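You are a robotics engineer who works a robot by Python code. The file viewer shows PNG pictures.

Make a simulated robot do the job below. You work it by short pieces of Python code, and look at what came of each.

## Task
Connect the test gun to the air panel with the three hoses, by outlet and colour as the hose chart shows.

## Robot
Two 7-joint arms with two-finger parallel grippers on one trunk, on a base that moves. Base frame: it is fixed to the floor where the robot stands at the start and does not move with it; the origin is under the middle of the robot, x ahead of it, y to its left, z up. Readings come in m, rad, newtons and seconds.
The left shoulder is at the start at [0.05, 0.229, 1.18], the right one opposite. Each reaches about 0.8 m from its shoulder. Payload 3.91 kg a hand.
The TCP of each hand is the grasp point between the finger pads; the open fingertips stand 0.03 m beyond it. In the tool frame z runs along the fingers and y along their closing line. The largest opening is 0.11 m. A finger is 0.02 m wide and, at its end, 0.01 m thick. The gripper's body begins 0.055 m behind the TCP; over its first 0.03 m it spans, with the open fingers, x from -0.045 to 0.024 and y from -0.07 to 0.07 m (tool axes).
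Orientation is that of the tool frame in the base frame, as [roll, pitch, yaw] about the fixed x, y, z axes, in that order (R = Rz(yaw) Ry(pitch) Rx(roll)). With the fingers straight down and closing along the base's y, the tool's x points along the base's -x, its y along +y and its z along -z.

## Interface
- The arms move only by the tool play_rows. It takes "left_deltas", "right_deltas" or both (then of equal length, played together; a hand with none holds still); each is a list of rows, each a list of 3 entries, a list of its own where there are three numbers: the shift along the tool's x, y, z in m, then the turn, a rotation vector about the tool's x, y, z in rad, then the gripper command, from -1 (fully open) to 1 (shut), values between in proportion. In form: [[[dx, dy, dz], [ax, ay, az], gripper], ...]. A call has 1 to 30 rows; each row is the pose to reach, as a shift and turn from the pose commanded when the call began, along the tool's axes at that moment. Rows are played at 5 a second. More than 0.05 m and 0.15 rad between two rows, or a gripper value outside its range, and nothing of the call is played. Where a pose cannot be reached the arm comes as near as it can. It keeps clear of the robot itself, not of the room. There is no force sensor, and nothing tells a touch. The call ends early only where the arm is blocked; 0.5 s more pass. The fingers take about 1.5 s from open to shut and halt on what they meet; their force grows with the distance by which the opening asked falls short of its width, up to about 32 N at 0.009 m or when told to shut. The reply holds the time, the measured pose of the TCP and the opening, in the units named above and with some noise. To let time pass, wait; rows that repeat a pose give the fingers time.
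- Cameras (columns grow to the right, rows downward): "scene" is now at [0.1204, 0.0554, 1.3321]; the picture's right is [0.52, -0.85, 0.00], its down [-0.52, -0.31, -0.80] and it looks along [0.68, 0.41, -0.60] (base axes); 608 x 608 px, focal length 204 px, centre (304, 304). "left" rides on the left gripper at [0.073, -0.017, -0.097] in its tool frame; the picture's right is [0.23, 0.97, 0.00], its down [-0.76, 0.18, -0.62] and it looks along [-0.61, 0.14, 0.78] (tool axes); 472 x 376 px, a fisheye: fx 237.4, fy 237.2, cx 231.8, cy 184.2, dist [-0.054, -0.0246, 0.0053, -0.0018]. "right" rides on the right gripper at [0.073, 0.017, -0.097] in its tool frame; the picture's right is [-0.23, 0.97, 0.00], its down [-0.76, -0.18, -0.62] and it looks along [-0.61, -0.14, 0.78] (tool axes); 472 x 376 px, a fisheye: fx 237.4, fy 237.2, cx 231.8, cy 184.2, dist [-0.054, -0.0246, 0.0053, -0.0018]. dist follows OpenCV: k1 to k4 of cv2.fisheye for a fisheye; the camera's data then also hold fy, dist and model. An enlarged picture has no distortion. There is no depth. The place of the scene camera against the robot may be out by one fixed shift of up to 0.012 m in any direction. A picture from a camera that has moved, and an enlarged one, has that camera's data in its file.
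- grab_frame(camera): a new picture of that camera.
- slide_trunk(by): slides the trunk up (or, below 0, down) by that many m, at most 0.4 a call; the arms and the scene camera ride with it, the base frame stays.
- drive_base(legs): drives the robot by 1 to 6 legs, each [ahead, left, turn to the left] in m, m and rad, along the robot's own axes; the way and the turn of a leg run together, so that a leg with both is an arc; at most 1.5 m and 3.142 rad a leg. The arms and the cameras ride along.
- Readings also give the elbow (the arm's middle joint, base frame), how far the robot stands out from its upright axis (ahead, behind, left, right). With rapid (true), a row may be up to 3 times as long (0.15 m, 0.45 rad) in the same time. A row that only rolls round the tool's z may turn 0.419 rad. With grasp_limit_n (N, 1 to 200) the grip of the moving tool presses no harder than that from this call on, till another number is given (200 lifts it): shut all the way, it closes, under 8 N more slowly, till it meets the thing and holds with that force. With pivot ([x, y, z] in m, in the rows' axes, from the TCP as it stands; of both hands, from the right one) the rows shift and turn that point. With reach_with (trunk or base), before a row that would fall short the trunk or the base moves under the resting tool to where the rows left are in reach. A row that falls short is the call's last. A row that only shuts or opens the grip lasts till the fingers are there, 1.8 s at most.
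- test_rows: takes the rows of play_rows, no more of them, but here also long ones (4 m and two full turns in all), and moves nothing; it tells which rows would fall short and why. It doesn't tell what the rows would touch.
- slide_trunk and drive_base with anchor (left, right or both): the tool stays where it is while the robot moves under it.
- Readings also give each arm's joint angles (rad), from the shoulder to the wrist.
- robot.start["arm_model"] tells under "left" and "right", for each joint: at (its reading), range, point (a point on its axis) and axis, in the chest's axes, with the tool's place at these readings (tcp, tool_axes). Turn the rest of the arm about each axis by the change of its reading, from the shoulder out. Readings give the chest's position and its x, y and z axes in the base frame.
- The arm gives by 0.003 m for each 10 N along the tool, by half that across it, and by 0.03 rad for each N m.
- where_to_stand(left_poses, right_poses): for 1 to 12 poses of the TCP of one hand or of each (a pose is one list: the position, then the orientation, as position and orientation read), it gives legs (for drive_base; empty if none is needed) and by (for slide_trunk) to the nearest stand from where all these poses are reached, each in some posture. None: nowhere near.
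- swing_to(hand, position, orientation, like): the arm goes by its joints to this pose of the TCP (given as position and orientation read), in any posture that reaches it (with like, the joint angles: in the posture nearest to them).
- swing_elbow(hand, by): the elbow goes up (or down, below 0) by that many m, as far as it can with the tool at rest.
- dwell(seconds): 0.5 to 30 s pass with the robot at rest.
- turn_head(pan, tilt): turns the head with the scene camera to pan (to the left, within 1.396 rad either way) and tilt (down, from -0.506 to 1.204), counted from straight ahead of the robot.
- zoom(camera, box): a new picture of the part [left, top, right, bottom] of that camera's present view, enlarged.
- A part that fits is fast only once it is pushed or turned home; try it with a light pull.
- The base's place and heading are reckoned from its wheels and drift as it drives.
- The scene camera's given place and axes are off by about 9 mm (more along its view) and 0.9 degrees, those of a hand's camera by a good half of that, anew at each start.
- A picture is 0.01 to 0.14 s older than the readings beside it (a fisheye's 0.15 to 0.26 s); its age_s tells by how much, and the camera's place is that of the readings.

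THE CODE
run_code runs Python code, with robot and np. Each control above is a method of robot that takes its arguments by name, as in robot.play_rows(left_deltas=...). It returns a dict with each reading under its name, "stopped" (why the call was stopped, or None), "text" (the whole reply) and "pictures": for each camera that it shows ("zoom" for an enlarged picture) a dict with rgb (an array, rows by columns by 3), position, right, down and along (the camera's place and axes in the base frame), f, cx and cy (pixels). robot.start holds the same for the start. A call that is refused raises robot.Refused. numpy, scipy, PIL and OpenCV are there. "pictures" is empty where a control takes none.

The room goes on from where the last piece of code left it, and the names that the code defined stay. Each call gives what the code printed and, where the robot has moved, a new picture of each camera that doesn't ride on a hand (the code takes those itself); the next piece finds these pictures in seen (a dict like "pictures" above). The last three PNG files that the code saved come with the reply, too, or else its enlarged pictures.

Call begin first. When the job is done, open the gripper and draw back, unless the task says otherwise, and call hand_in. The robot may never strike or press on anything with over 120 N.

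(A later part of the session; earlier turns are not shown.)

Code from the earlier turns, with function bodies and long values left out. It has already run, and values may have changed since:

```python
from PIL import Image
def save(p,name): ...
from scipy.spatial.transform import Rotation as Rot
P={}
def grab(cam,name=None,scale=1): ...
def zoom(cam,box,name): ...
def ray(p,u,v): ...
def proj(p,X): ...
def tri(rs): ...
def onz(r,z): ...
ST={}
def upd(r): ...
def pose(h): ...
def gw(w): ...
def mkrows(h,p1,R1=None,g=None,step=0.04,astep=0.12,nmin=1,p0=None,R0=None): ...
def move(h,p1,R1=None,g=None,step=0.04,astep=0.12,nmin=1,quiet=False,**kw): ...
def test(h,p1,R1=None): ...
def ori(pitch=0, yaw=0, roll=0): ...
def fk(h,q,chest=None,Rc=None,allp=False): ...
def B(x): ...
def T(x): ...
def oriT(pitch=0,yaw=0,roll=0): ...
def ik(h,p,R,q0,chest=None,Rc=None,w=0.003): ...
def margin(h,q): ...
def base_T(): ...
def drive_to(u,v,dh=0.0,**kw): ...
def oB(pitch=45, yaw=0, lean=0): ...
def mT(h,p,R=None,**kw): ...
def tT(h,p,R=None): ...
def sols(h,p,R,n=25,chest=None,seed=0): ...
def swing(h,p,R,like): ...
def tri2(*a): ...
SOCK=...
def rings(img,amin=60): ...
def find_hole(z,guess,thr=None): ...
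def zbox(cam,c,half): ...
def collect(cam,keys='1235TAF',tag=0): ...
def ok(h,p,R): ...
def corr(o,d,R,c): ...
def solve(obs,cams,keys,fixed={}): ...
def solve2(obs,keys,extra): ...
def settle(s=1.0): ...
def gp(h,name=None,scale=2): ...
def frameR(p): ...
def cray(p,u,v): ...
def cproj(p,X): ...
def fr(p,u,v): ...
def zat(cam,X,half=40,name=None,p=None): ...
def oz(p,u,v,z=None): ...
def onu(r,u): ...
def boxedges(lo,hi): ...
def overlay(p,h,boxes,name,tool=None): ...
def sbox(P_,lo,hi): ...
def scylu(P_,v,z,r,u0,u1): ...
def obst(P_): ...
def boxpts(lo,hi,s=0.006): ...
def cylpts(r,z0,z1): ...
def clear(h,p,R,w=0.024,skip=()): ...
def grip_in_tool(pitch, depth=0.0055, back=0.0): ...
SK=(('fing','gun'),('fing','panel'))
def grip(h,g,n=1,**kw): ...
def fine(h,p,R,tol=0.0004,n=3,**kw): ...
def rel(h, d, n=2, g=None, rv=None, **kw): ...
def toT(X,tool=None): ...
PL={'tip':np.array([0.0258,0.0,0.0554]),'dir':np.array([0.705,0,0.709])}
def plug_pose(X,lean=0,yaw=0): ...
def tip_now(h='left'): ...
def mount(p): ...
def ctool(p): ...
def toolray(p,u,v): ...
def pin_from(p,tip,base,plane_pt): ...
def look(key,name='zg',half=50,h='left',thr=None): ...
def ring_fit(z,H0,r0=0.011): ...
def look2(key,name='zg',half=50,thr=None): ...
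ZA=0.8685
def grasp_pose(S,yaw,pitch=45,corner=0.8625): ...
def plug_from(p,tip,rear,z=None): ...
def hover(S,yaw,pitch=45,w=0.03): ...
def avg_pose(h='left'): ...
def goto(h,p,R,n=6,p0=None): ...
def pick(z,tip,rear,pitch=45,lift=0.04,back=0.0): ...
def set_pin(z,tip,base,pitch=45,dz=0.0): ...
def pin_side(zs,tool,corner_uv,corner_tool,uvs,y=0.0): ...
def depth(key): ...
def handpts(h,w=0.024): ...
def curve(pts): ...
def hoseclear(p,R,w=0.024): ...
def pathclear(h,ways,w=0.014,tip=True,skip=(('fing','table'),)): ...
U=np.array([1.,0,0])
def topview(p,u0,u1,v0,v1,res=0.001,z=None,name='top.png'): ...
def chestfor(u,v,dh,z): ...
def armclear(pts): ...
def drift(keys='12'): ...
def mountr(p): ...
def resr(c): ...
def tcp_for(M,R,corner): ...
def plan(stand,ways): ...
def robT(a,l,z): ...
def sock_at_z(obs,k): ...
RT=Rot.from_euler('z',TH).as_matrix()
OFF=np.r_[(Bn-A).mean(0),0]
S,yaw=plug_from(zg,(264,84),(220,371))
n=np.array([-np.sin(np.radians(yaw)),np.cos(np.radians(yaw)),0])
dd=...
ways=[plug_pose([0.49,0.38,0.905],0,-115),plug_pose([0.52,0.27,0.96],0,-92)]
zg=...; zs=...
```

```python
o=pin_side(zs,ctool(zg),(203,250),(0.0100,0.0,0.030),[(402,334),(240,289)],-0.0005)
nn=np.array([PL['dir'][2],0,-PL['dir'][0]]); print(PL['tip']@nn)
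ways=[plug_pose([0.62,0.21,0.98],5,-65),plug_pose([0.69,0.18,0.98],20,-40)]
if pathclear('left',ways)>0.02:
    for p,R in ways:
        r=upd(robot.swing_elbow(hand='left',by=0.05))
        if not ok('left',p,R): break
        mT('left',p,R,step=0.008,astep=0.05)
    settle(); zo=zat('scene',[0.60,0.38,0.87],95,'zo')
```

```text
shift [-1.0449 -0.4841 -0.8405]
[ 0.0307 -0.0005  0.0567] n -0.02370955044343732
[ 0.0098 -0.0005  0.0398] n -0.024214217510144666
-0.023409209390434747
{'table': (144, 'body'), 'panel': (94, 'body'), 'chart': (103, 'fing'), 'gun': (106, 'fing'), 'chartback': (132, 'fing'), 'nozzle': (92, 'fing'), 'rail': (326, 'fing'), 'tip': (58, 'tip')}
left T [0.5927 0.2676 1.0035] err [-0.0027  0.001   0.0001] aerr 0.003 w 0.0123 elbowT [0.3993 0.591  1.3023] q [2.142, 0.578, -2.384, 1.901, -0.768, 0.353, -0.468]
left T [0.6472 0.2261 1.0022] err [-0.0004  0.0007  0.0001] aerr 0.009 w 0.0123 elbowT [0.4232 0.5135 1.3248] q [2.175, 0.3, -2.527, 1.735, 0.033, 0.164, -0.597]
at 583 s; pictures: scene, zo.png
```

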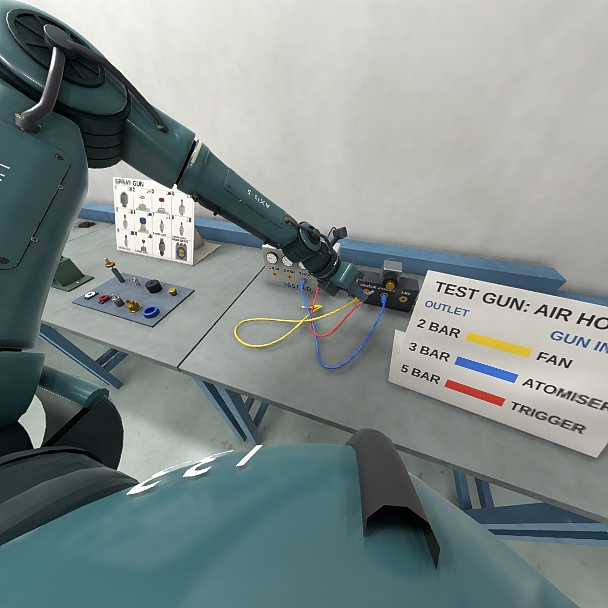

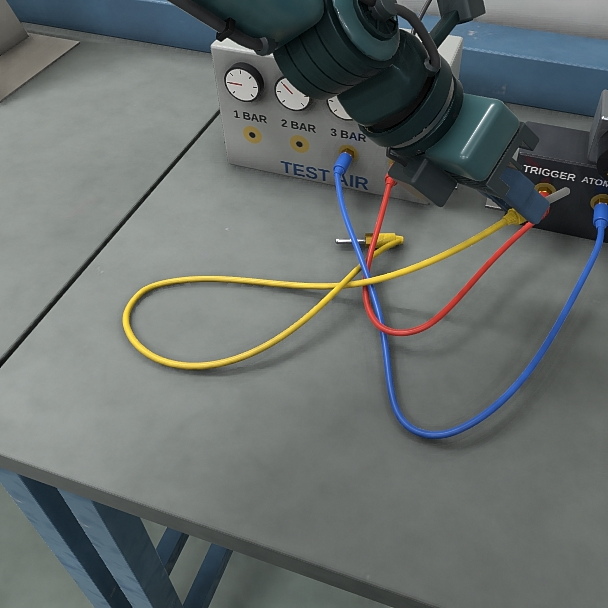

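```python
PL['tip']=PL['tip']+nn*(-0.0002)
LF=48
ways=[plug_pose([0.715,0.13,0.955],38,-25),plug_pose([0.745,0.095,0.925],46,-10),plug_pose(SOCK['F']+[-0.014,0,0],LF)]
pathclear('left',ways)
q=np.array(ST['left_joint angles'])
for p,R in ways:
    q,e=ik('left',B(p),R,q); print(q.round(2),e,hoseclear(p-OFF,R))
if ok('left',*ways[0]): mT('left',*ways[0],step=0.006,astep=0.03)
if ok('left',*ways[1]): mT('left',*ways[1],step=0.006,astep=0.03)
settle(); zo=zat('scene',[0.68,0.16,0.95],60,'zo'); lv=gp('left','lv')
```

```text
{'nozzle': (47, 'fing'), 'panel': (75, 'cam'), 'chart': (13, 'body'), 'gun': (49, 'fing'), 'chartback': (21, 'fing'), 'table': (42, 'body'), 'rail': (269, 'fing'), 'tip': (14, 'tip')}
[ 1.93  0.28 -2.34  1.62  0.16  0.01 -0.47] 1.5770469623082833e-05 (np.float64(0.039630062348698356), np.float64(0.05448672821714413))
[ 1.73  0.18 -2.21  1.51  0.2  -0.27 -0.36] 2.010712767852974e-05 (np.float64(0.014933433343412274), np.float64(0.037090550676693486))
[ 1.65  0.08 -2.18  1.43  0.25 -0.44 -0.3 ] 1.059897069883625e-05 (np.float64(0.01452165542355623), np.float64(0.030247687331524786))
left T [0.6655 0.1693 0.9739] err [0.0004 0.0004 0.    ] aerr 0.006 w 0.0123 elbowT [0.4573 0.5052 1.2654] q [1.929, 0.276, -2.344, 1.618, 0.166, 0.019, -0.468]
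left T [0.6876 0.1218 0.943 ] err [ 0.0004 -0.0004  0.0013] aerr 0.005 w 0.0122 elbowT [0.476  0.4716 1.2064] q [1.728, 0.178, -2.21, 1.513, 0.222, -0.265, -0.379]
at 590 s; pictures: scene, zo.png, lv.png
```

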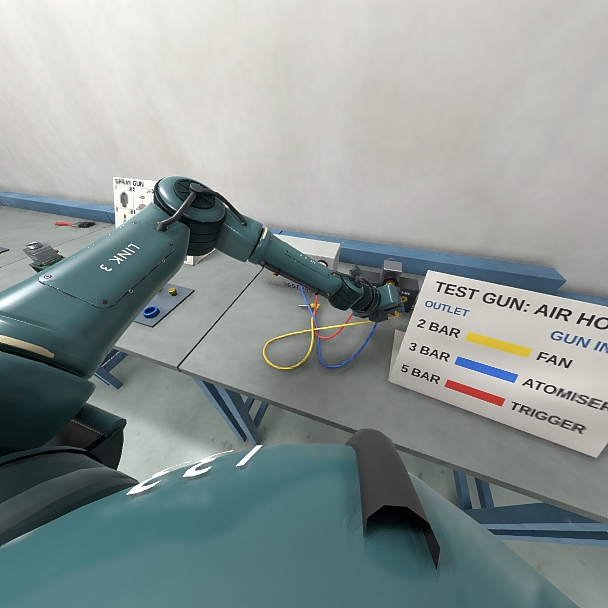

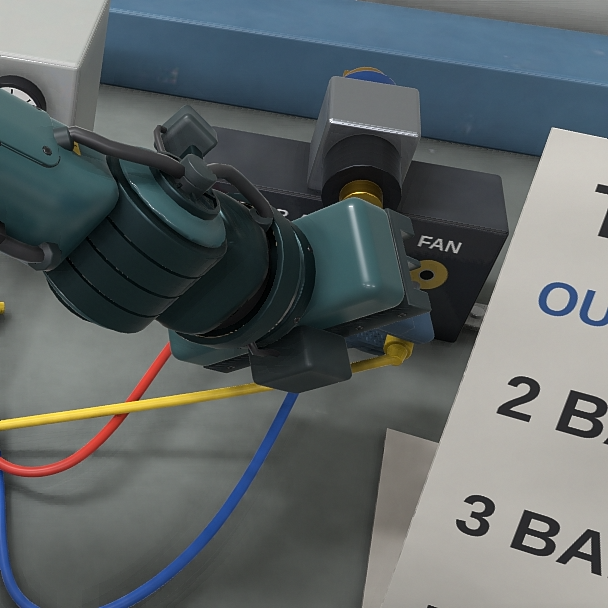

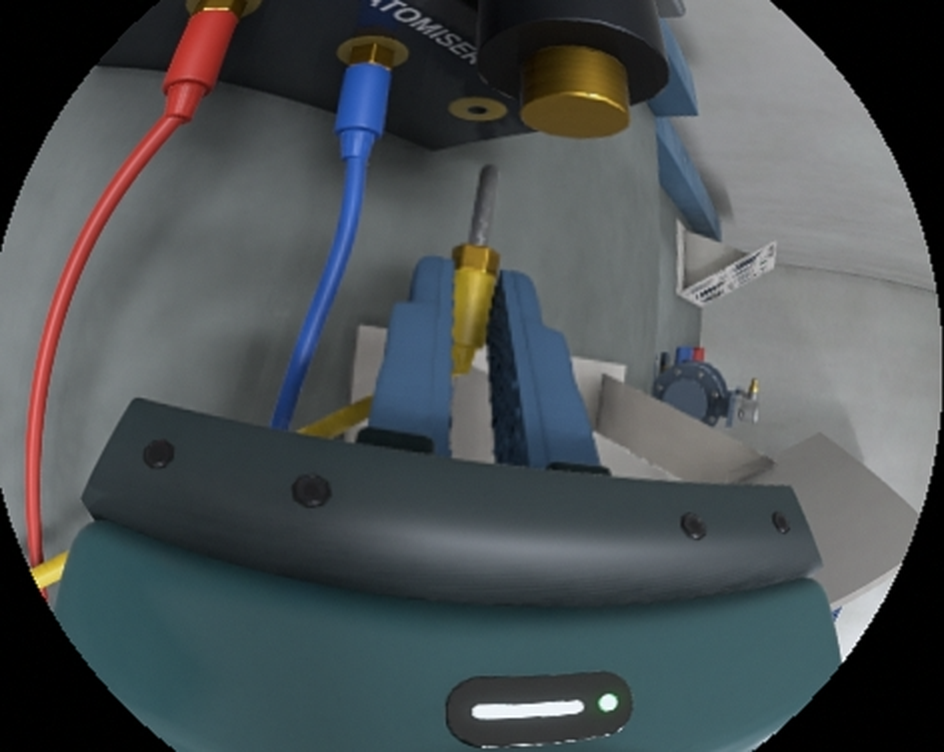

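```python
LF=50
w=plug_pose(SOCK['F']+[-0.013,0,0],LF); pathclear('left',[w]); print(hoseclear(w[0]-OFF,w[1]))
print(clear('left',*plug_pose(SOCK['F']+[0.029,0,0],LF),0.014,SK)[:4])
if ok('left',*w):
    mT('left',*w,step=0.004,astep=0.02); settle(); RR0=0.01106; X,H=look2('F',thr=0.5); zo=zat('scene',[0.68,0.13,0.95],50,'zo')
```

```text
{'chart': (17, 'body'), 'chartback': (22, 'fing'), 'nozzle': (48, 'fing'), 'table': (40, 'body'), 'gun': (48, 'fing'), 'panel': (81, 'cam'), 'rail': (268, 'fing'), 'tip': (13, 'tip')}
(np.float64(0.013284725973156324), np.float64(0.027593222191138547))
[(0.0121, 'body', 'nozzle'), (0.0188, 'fing', 'nozzle'), (0.0282, 'body', 'chartback'), (0.0328, 'fing', 'table')]
left T [0.7013 0.1028 0.9241] err [-0.0009  0.0004 -0.0016] aerr 0.008 w 0.0123 elbowT [0.4794 0.4554 1.1686] q [1.595, 0.122, -2.115, 1.431, 0.192, -0.445, -0.321]
hole [0.7769 0.0842 0.9093] map [0.7769 0.0845 0.9102] tip [0.7629 0.0845 0.9092] dir [ 1.     -0.0013  0.0065] tip-hole mm [-14.01   0.29  -0.16]
  ring n 90 r 0.01103 H [0.7771 0.0842 0.9094] tip-hole mm [-14.27   0.34  -0.2 ]
at 593 s; pictures: scene, zg.png, zo.png
```

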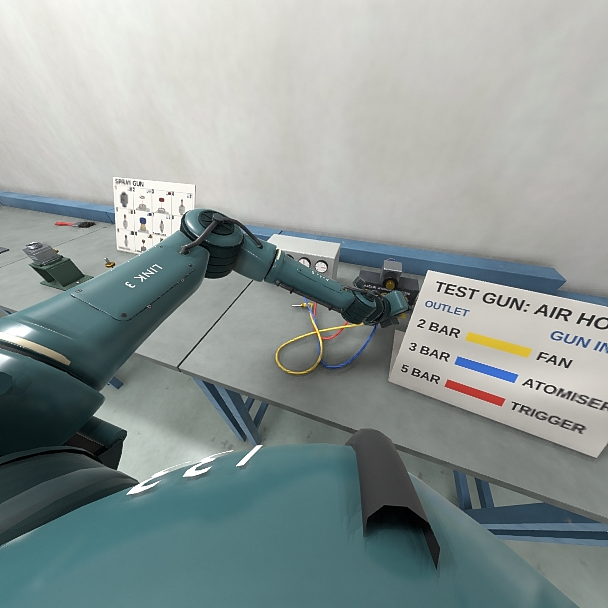

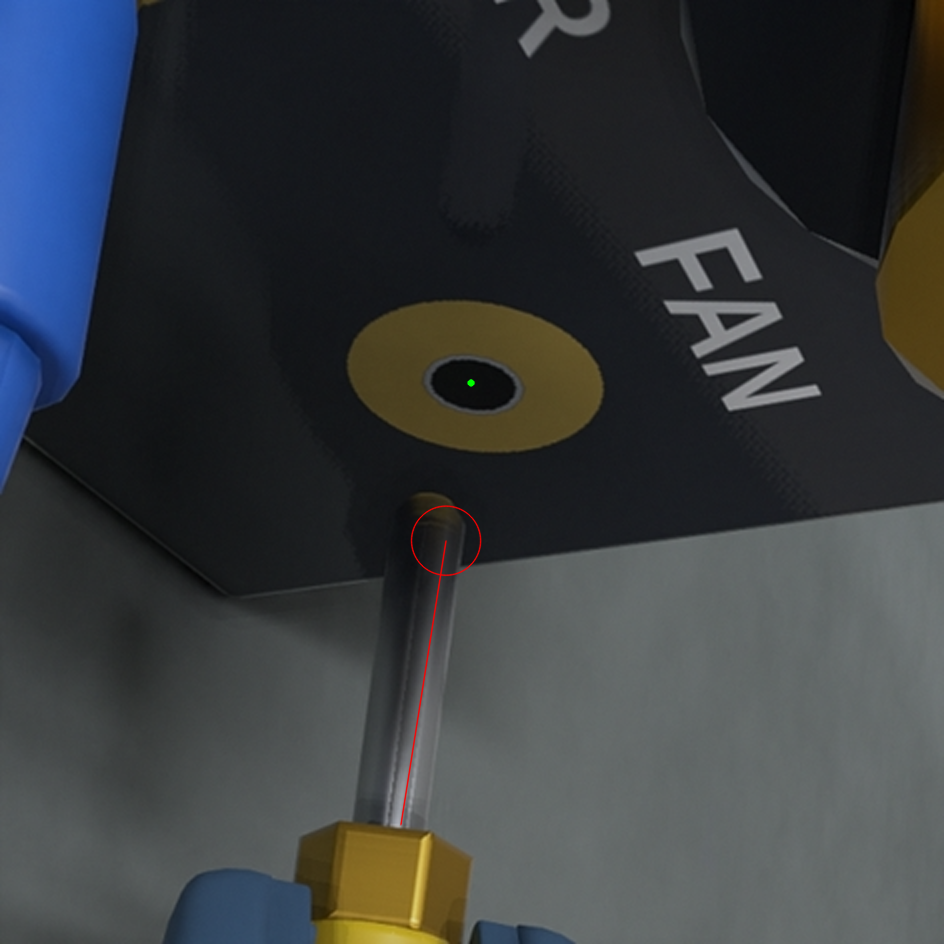

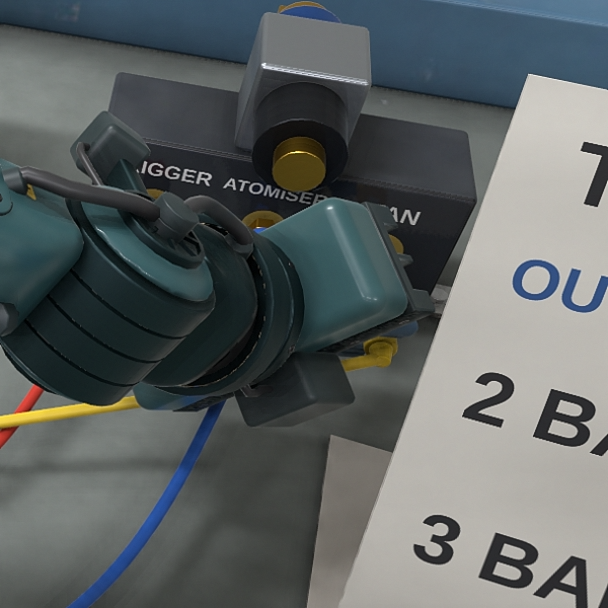

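```python
z=P['zg']
def mirror_tip(z,uv,uvm,uf):
    o1,d1=cray(z,*uv); o2,d2=cray(z,*uvm); o2=o2*[-1,1,1]+[2*uf,0,0]; d2=d2*[-1,1,1]
    X,e=tri([(o1,d1),(o2,d2)]); t,R=ctool(z); return X,e,R.T@(B(X)-t)
X1,e,tl=mirror_tip(z,(213.3,264.7),(238.3,99.3),H[0]); print(X1,e,tl,tl@nn,'model',PL['tip'],PL['tip']@nn,'tip-hole',(X1-H)*1000)
Xm,d=tip_now()
z2=zat('left',Xm-d*0.02,42,'z2')
im=np.asarray(z['rgb']).astype(np.float32)[40:330,160:300]; Image.fromarray(np.clip(im*2.2,0,255).astype(np.uint8)).resize((420,870),Image.BICUBIC).save('crop.png')
print(ST['left_gripper_width'])
```

```text
[0.7626 0.087  0.9087] [0.0, 0.0] [ 0.0329 -0.0024  0.0562] -0.021942257730519242 model [ 0.0321 -0.0004  0.0577] -0.023609209390434746 tip-hole [-14.5655   2.8659  -0.6264]
0.0123
at 593 s; pictures: z2.png, crop.png
```

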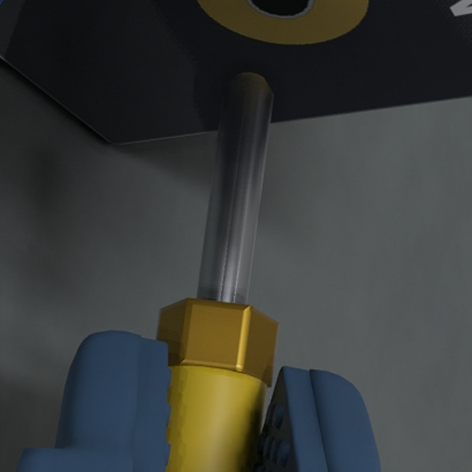

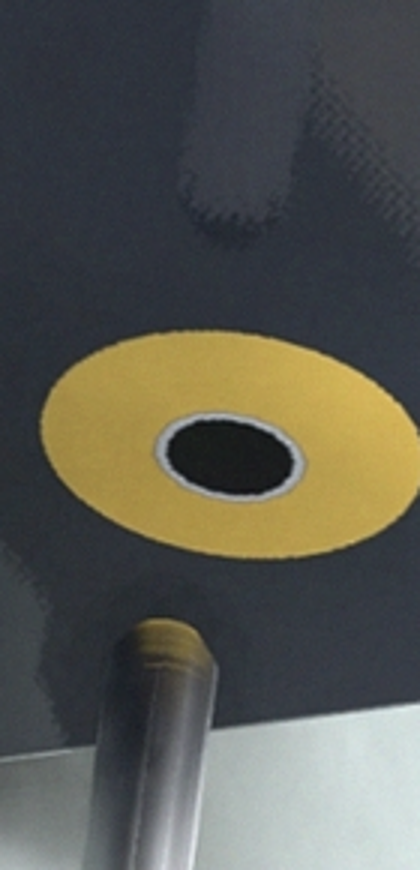

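```python
for p,a,b in [(zg,(187,336),(262,350)),(z2,(168,341),(283,367))]:
    for uv in (a,b):
        o,d=toolray(p,*uv); print((o+d*(0.03-o[2])/d[2]).round(4),end=' ')
    print()
o,d=toolray(z,196.3,412); g0,_=grip_in_tool(40,0.0058); base=o+d*((g0+nn*0.0008-o)@nn)/(d@nn); dv=(tl-base)/np.linalg.norm(tl-base); print(base,dv,PL['dir'])
PL['tip']=tl.copy(); d0=PL['dir'].copy(); PL['dir']=dv
t,R=ctool(z); cur=T(R@dv); rv=np.cross(cur,U)*0.7; print('pin dir now',cur,'turn',rv)
def relp(h,d,rv,n=4):
    # shift the pin tip by d and turn about it by rv (bench axes)
    t,R=pose(h); arm=T(R@PL['tip']); dd=np.array(d)+arm-Rot.from_rotvec(rv).apply(arm); return rel(h,dd,n,rv=rv)
e=X1-H; relp('left',[0.004,-e[1],-e[2]],rv,6); settle(0.8); X,H=look2('F','zg',thr=0.5)
t,R=avg_pose(); print(clear('left',T(t),R,0.014,SK)[:3],clear('left',T(t)+U*0.039,R,0.014,SK)[:2])
```

```text
[ 0.0106 -0.0077  0.03  ] [0.0108 0.0058 0.03  ] 
[ 0.0114 -0.0078  0.03  ] [0.0109 0.0062 0.03  ] 
[ 0.0131 -0.0012  0.0408] [ 0.7869 -0.0483  0.6152] [0.766  0.     0.6428]
pin dir now [ 0.9984  0.0562 -0.0083] turn [ 0.     -0.0058 -0.0393]
hole [0.7769 0.0821 0.9096] map [0.7769 0.0845 0.9102] tip [0.7657 0.0826 0.9089] dir [ 0.9997  0.0221 -0.0099] tip-hole mm [-11.23   0.47  -0.65]
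  ring n 90 r 0.01107 H [0.7768 0.0826 0.91  ] tip-hole mm [-11.17   0.02  -1.01]
[(0.02, 'body', 'chart'), (0.0223, 'fing', 'chartback'), (0.0282, 'body', 'chartback')] [(0.0112, 'body', 'nozzle'), (0.0195, 'fing', 'nozzle')]
at 595 s; pictures: scene, zg.png
```

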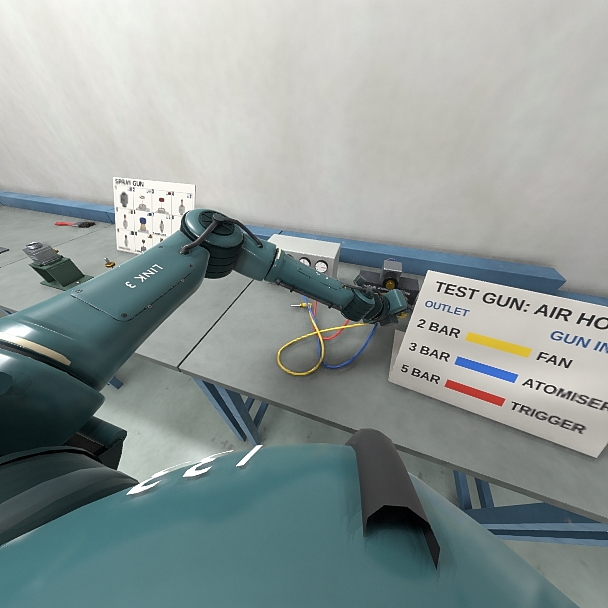

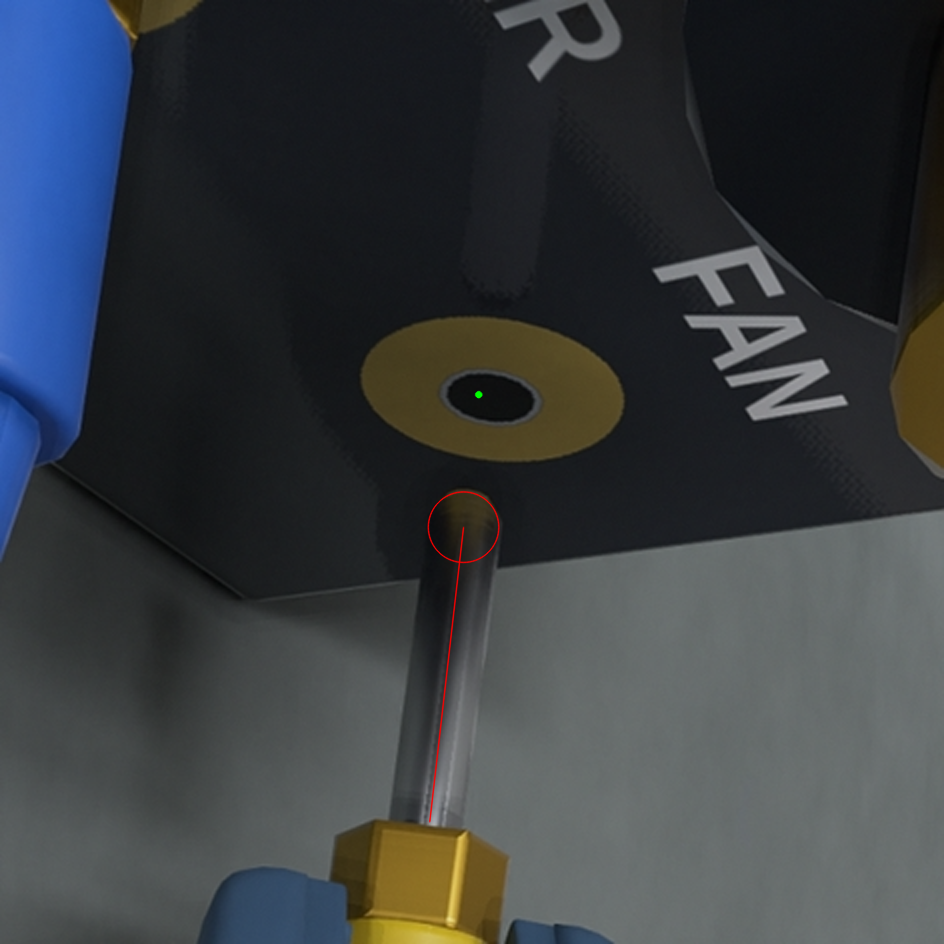

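```python
z=P['zg']; X1,e_,tl=mirror_tip(z,(231.3,263.3),(249.3,131.8),H[0]); print(X1,e_,tl,(X1-H)*1000)
e=(X+X1)/2-H; rel('left',[0.005,-e[1],-e[2]],4); settle(0.7); X,H=look2('F','zg1',thr=0.5)
```

```text
[0.7656 0.0826 0.909 ] [0.0, 0.0] [ 0.0329 -0.0024  0.0561] [-11.2514   0.0823  -0.9355]
hole [0.7769 0.0835 0.9099] map [0.7769 0.0845 0.9102] tip [0.7704 0.084  0.911 ] dir [ 0.9997  0.0217 -0.0089] tip-hole mm [-6.43  0.47  1.05]
  ring n 83 r 0.01103 H [0.7771 0.0835 0.91  ] tip-hole mm [-6.65  0.5   0.96]
at 597 s; pictures: scene, zg1.png
```

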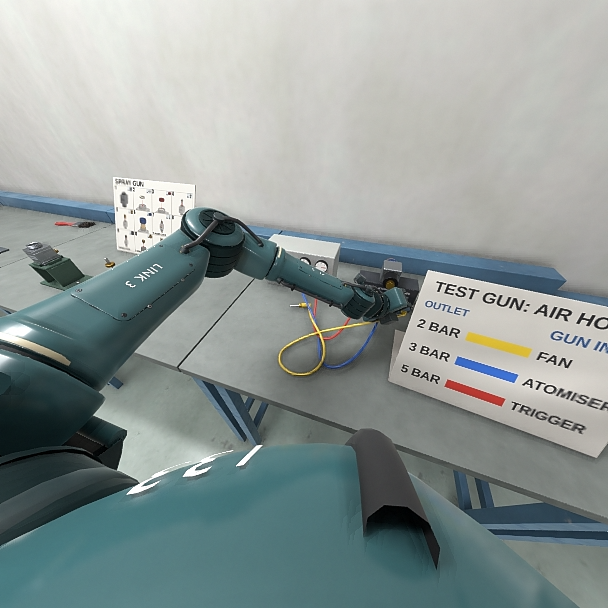

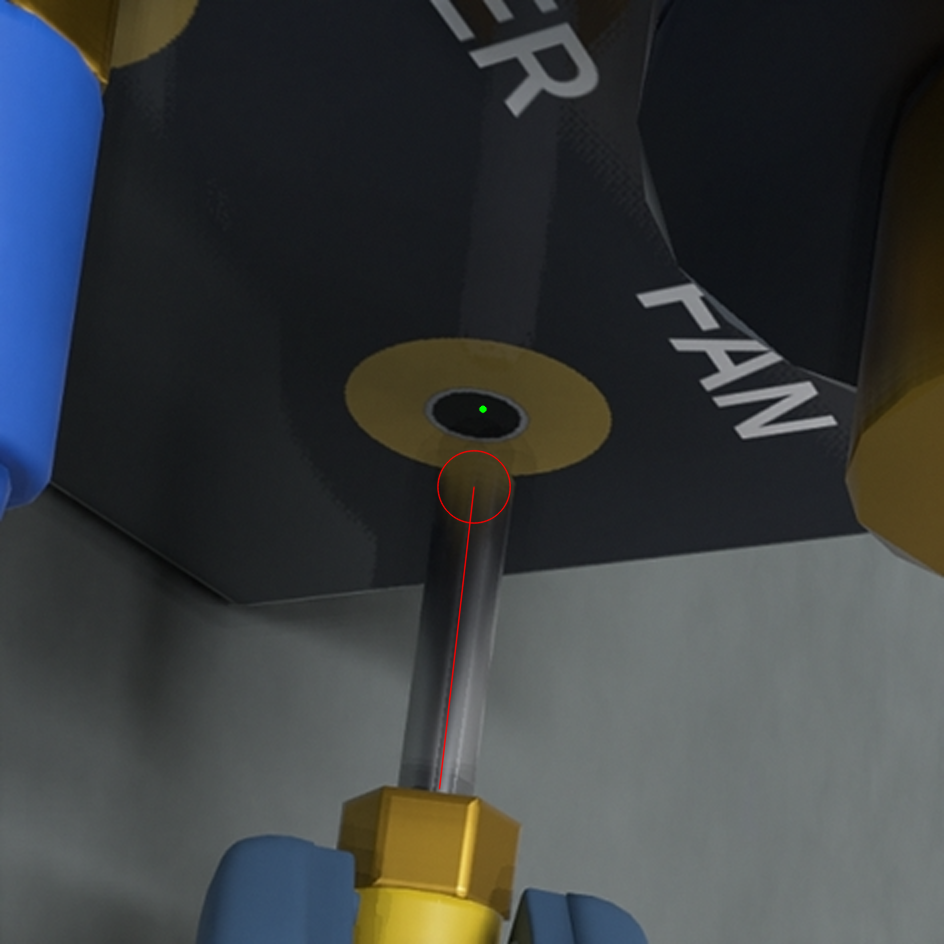

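```python
rel('left',[0.002,-0.0004,-0.0007],3); settle(0.6); X,H=look2('F','zg1',thr=0.5)
e=X-H
if abs(e[1])<0.0012 and abs(e[2])<0.0012:
    rel('left',[0.009,-e[1]*0.5,-e[2]*0.5],6); settle(0.7); X,H=look2('F','zg2',thr=0.5); print(ST['left_joint angles'],ST['left_gripper_width'])
```

```text
no hole found; tip [0.7747 0.0835 0.9081] dir [ 0.9997  0.0225 -0.0096] tip-map mm [-2.2  -1.02 -2.07]
  ring n 83 r 0.01087 H [0.7781 0.0841 0.9087] tip-hole mm [-3.38 -0.59 -0.6 ]
no hole found; tip [0.7826 0.085  0.9099] dir [ 0.9996  0.0259 -0.0107] tip-map mm [ 5.71  0.47 -0.33]
  ring n 83 r 0.01098 H [0.7773 0.0846 0.9104] tip-hole mm [ 5.3   0.41 -0.56]
[1.595, 0.098, -2.133, 1.323, 0.211, -0.332, -0.34] 0.0125
at 603 s; pictures: scene, zg1.png, zg2.png
```

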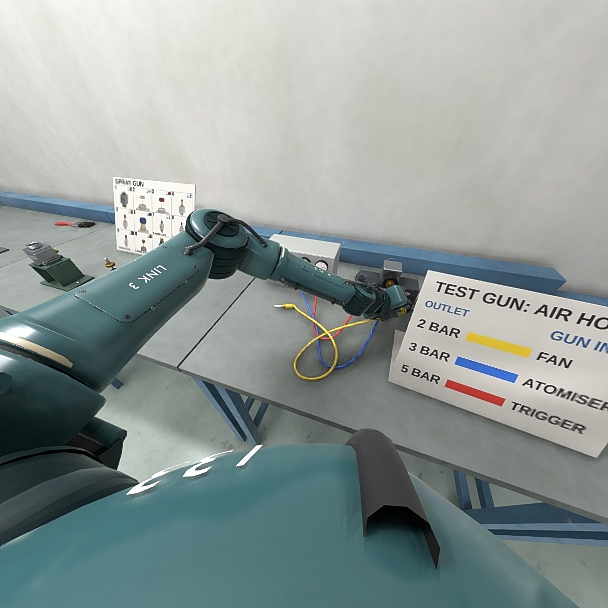

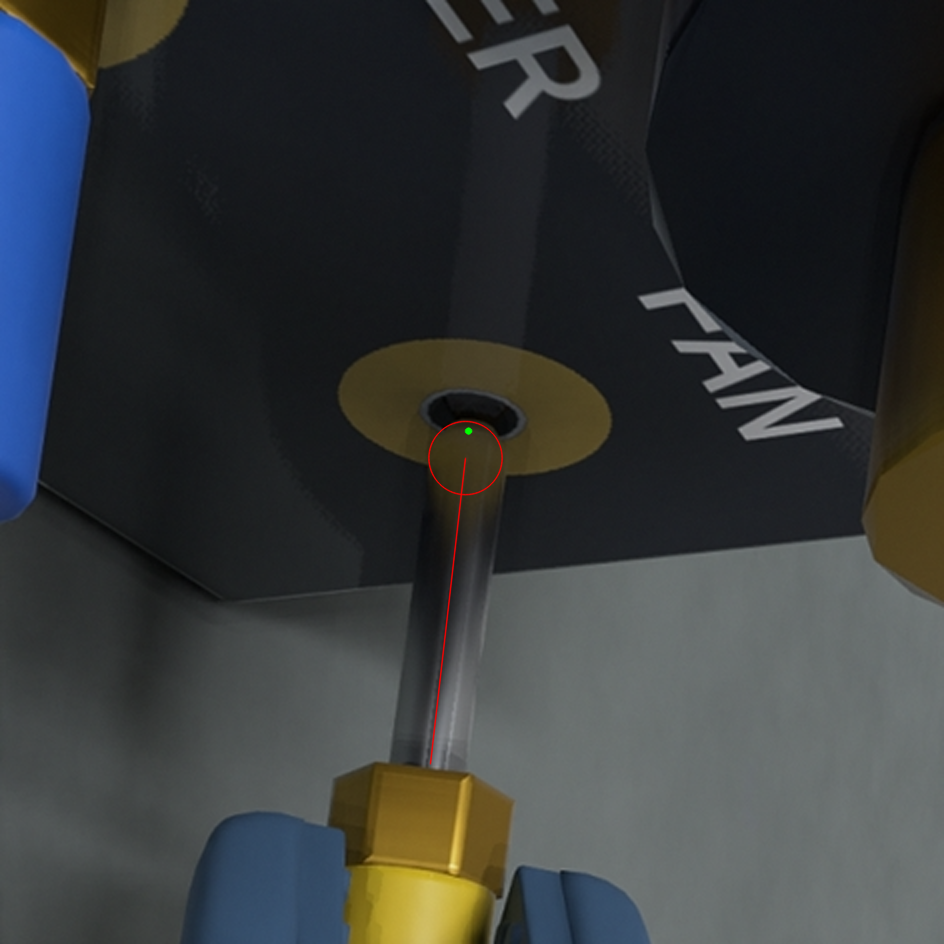

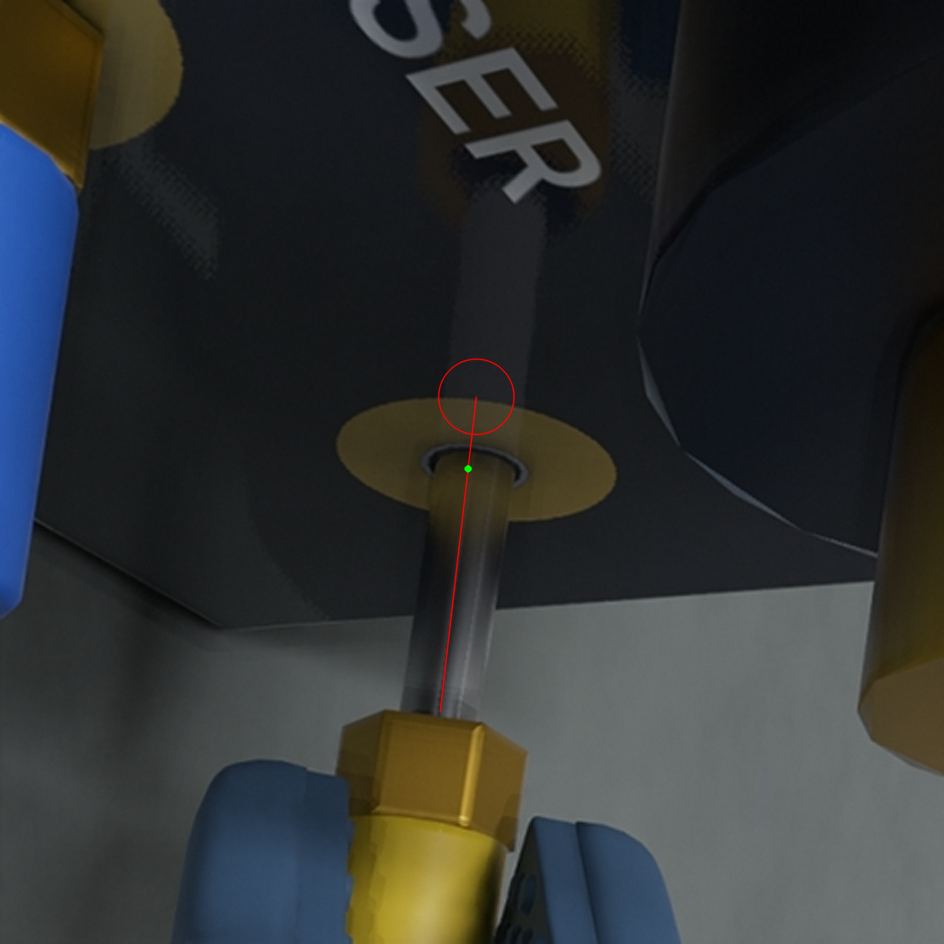

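```python
up=np.array([0,np.sin(np.radians(LF)),np.cos(np.radians(LF))])
rel('left',U*0.009+[0,0.0003,0],6); settle(0.5); depth('F')
rel('left',U*0.009-up*0.0004+[0,0.0003,0],6); settle(0.5); depth('F'); look2('F','zg1',40,0.5)
rel('left',U*0.006-up*0.0003,4); settle(0.5); depth('F'); look2('F','zg2',40,0.5)
```

```text
depth mm 11.8 lat [0.3 0.4] dir [ 0.9997  0.0229 -0.01  ] w 0.0125
depth mm 16.8 lat [-1. -2.] dir [ 0.9998  0.0147 -0.0134] w 0.0125
no hole found; tip [0.7941 0.083  0.9079] dir [ 0.9998  0.0158 -0.0134] tip-map mm [17.18 -1.53 -2.3 ]
  ring n 83 r 0.01074 H [0.7783 0.0827 0.909 ] tip-hole mm [15.78  0.3  -1.06]
depth mm 18.1 lat [-1.  -2.9] dir [ 0.9997  0.0066 -0.0233] w 0.0126
no hole found; tip [0.7951 0.0829 0.9076] dir [ 0.9997  0.007  -0.0237] tip-map mm [18.27 -1.58 -2.58]
  ring n 83 r 0.01079 H [0.778  0.0836 0.9093] tip-hole mm [17.19 -0.65 -1.72]
at 611 s; pictures: scene, zg1.png, zg2.png
```

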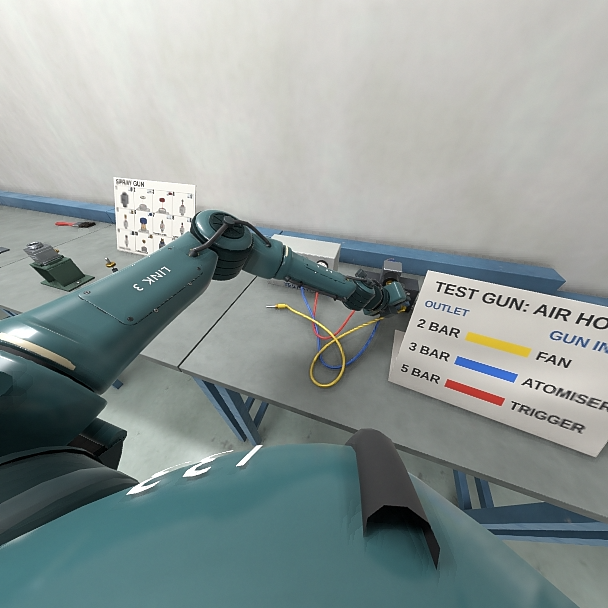

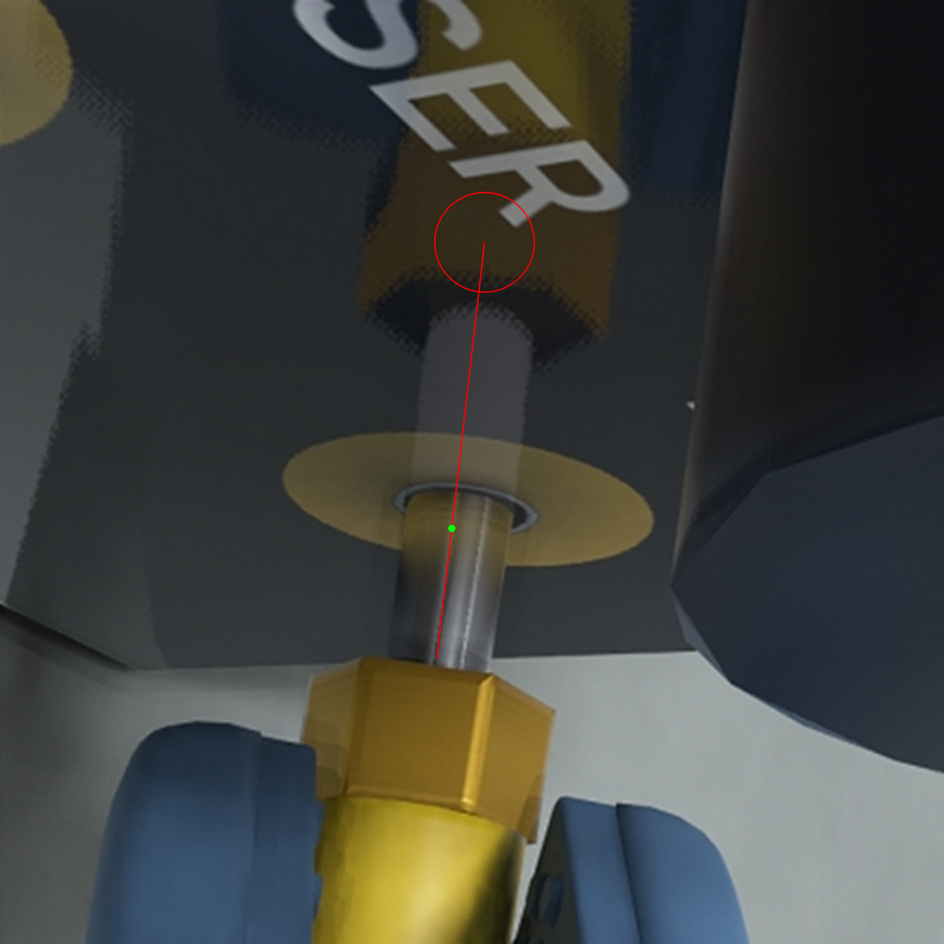

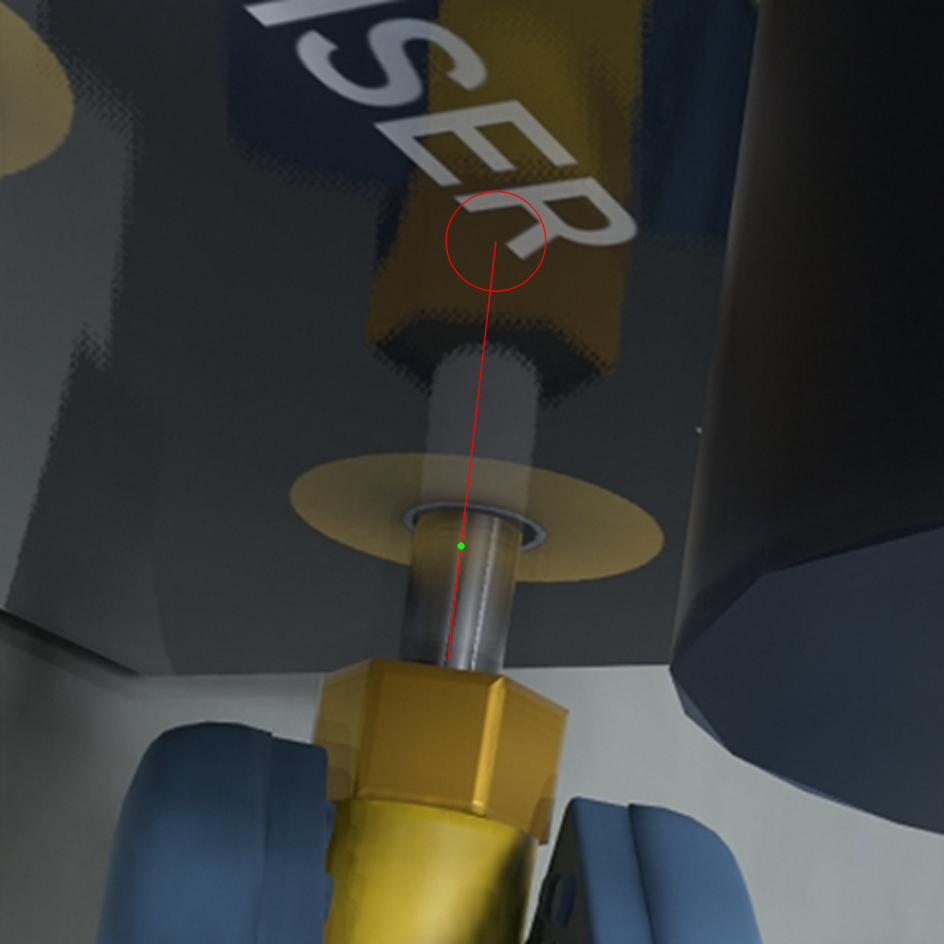

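```python
rt_=np.array([0,-np.cos(np.radians(LF)),np.sin(np.radians(LF))])
rel('left',-U*0.004,3); rel('left',-up*0.002+rt_*0.001,3); settle(0.6); depth('F'); look2('F','zg1',40,0.5)
t,R=avg_pose(); print(clear('left',T(t),R,0.014,SK)[:3]); zo=zat('scene',[0.68,0.13,0.95],50,'zo')
```

```text
depth mm 17.5 lat [-1.3 -2.7] dir [ 0.9997  0.0132 -0.0196] w 0.0126
no hole found; tip [0.7941 0.0824 0.9079] dir [ 0.9997  0.0153 -0.0197] tip-map mm [17.19 -2.08 -2.32]
  ring n 83 r 0.01106 H [0.7769 0.083  0.9095] tip-hole mm [17.2  -0.52 -1.6 ]
[(0.0206, 'body', 'nozzle'), (0.0269, 'fing', 'nozzle'), (0.0291, 'body', 'chartback')]
at 613 s; pictures: scene, zg1.png, zo.png
```

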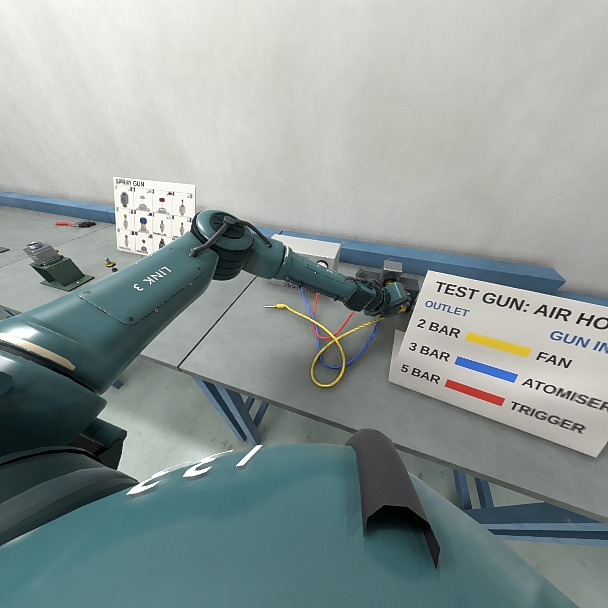

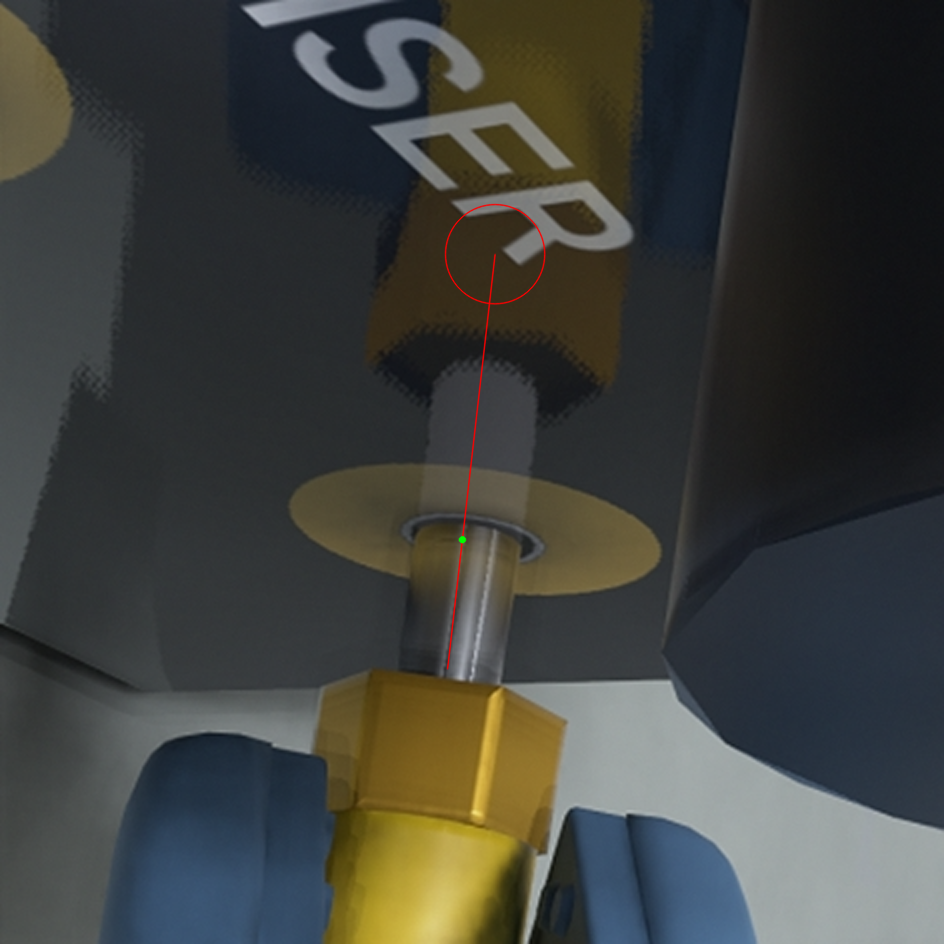

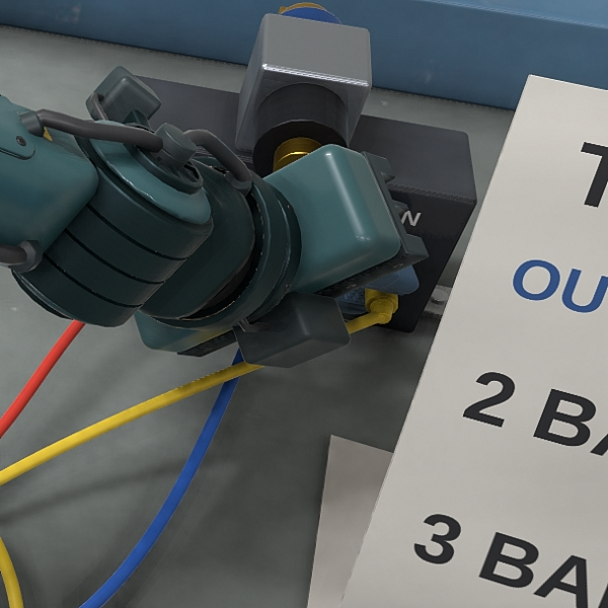

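```python
rel('left',-U*0.007,4); settle(0.5); depth('F')
grip('left',gw(0.022)); settle(0.6); depth('F'); X,H=look2('F','zg1',40,0.5)
z2=zat('left',SOCK['F']-U*0.025,50,'z2')
t,R=avg_pose(); print(Rot.from_matrix(R@oB(40,0,LF).T).as_rotvec()@RT)
```

```text
depth mm 18.1 lat [-2.  -2.2] dir [ 0.9997  0.0182 -0.0142] w 0.0126
left width 0.0218
depth mm 18.7 lat [-2.9 -0.8] dir [ 0.9998  0.0189 -0.007 ] w 0.0218
no hole found; tip [0.7955 0.081  0.9097] dir [ 0.9998  0.0201 -0.0068] tip-map mm [18.58 -3.53 -0.48]
  ring n 83 r 0.01091 H [0.7775 0.0827 0.9096] tip-hole mm [17.97 -1.67  0.1 ]
[ 0.001  -0.0077 -0.0387]
at 616 s; pictures: scene, zg1.png, z2.png
```

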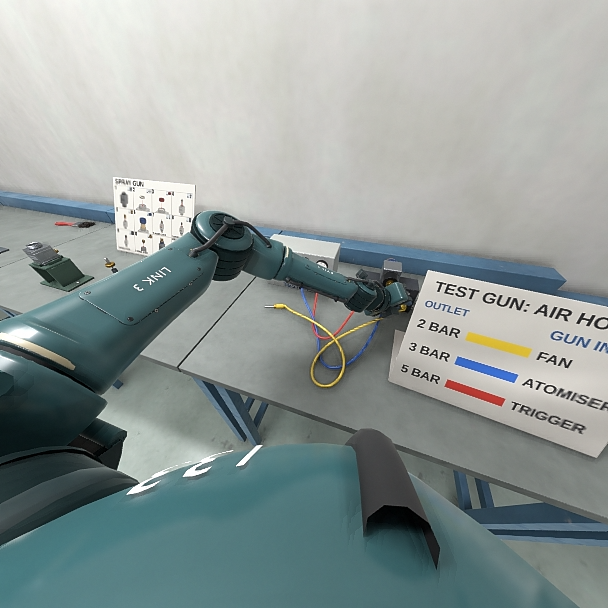

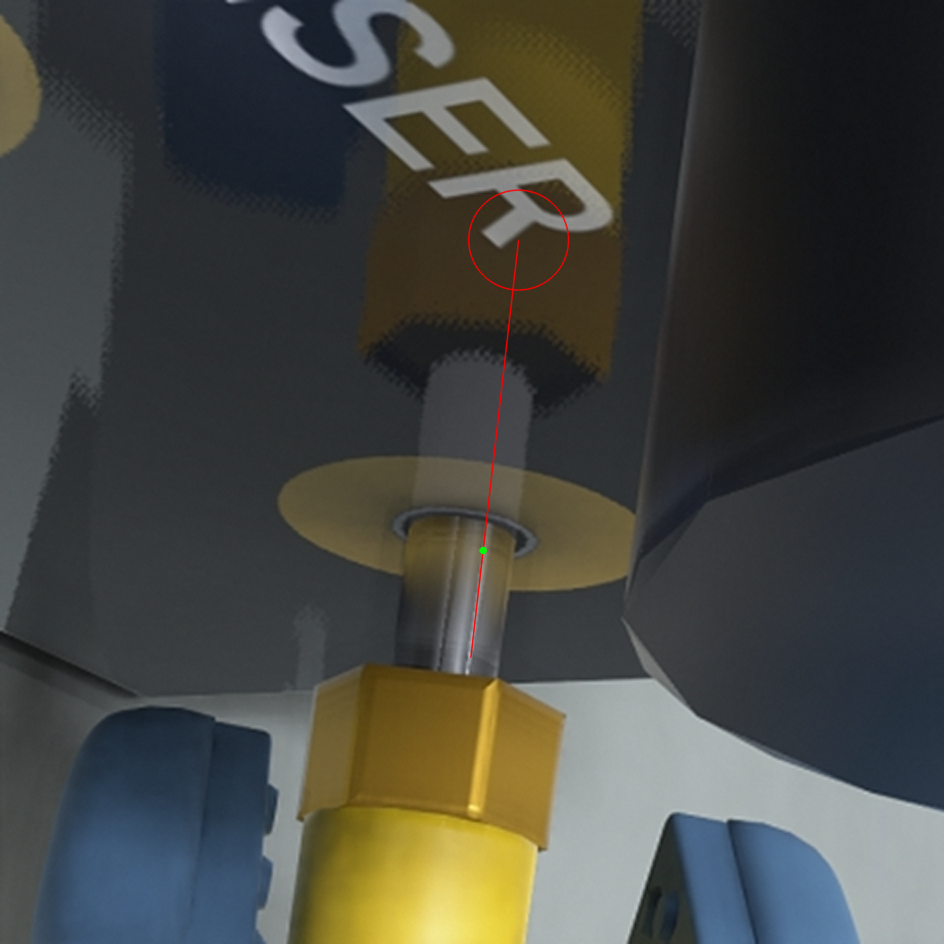

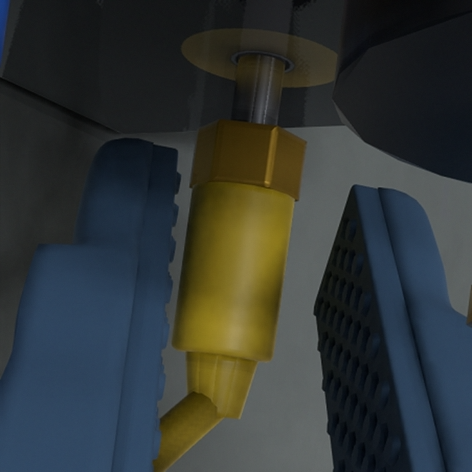

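```python
z=P['zg1']; g,fw=grip_in_tool(40,0.008); PL['dir']=fw; PL['tip']=g+fw*0.0490+[0,-0.0005,0]
p,R=plug_pose(H+U*0.0172,LF); t0,R0=ctool(z); print('move',(p-T(t0))*1000,clear('left',p,R,0.022,SK)[:3],clear('left',p+U*0.012,R,0.014,SK)[:2],hoseclear(p-OFF+U*0.012,R))
rows=mkrows('left',B(p),R,None,0.002,0.01,4,t0,R0); upd(robot.play_rows(left_deltas=rows)); settle(0.7)
X,H=look2('F','zg1',40,0.5); z2=zat('left',SOCK['F']-U*0.025,50,'z2')
```

```text
move [-1.9329  0.2202 -1.4486] [(0.0237, 'body', 'nozzle'), (0.0243, 'body', 'chartback'), (0.0278, 'fing', 'table')] [(0.0117, 'body', 'nozzle'), (0.021, 'fing', 'nozzle')] (np.float64(0.0025238847696854886), np.float64(0.014652290350834606))
no hole found; tip [0.7942 0.0836 0.9084] dir [ 1.     -0.0009 -0.0016] tip-map mm [17.37 -0.88 -1.85]
  ring n 83 r 0.01111 H [0.7766 0.0841 0.9095] tip-hole mm [17.62 -0.45 -1.18]
at 618 s; pictures: scene, zg1.png, z2.png
```

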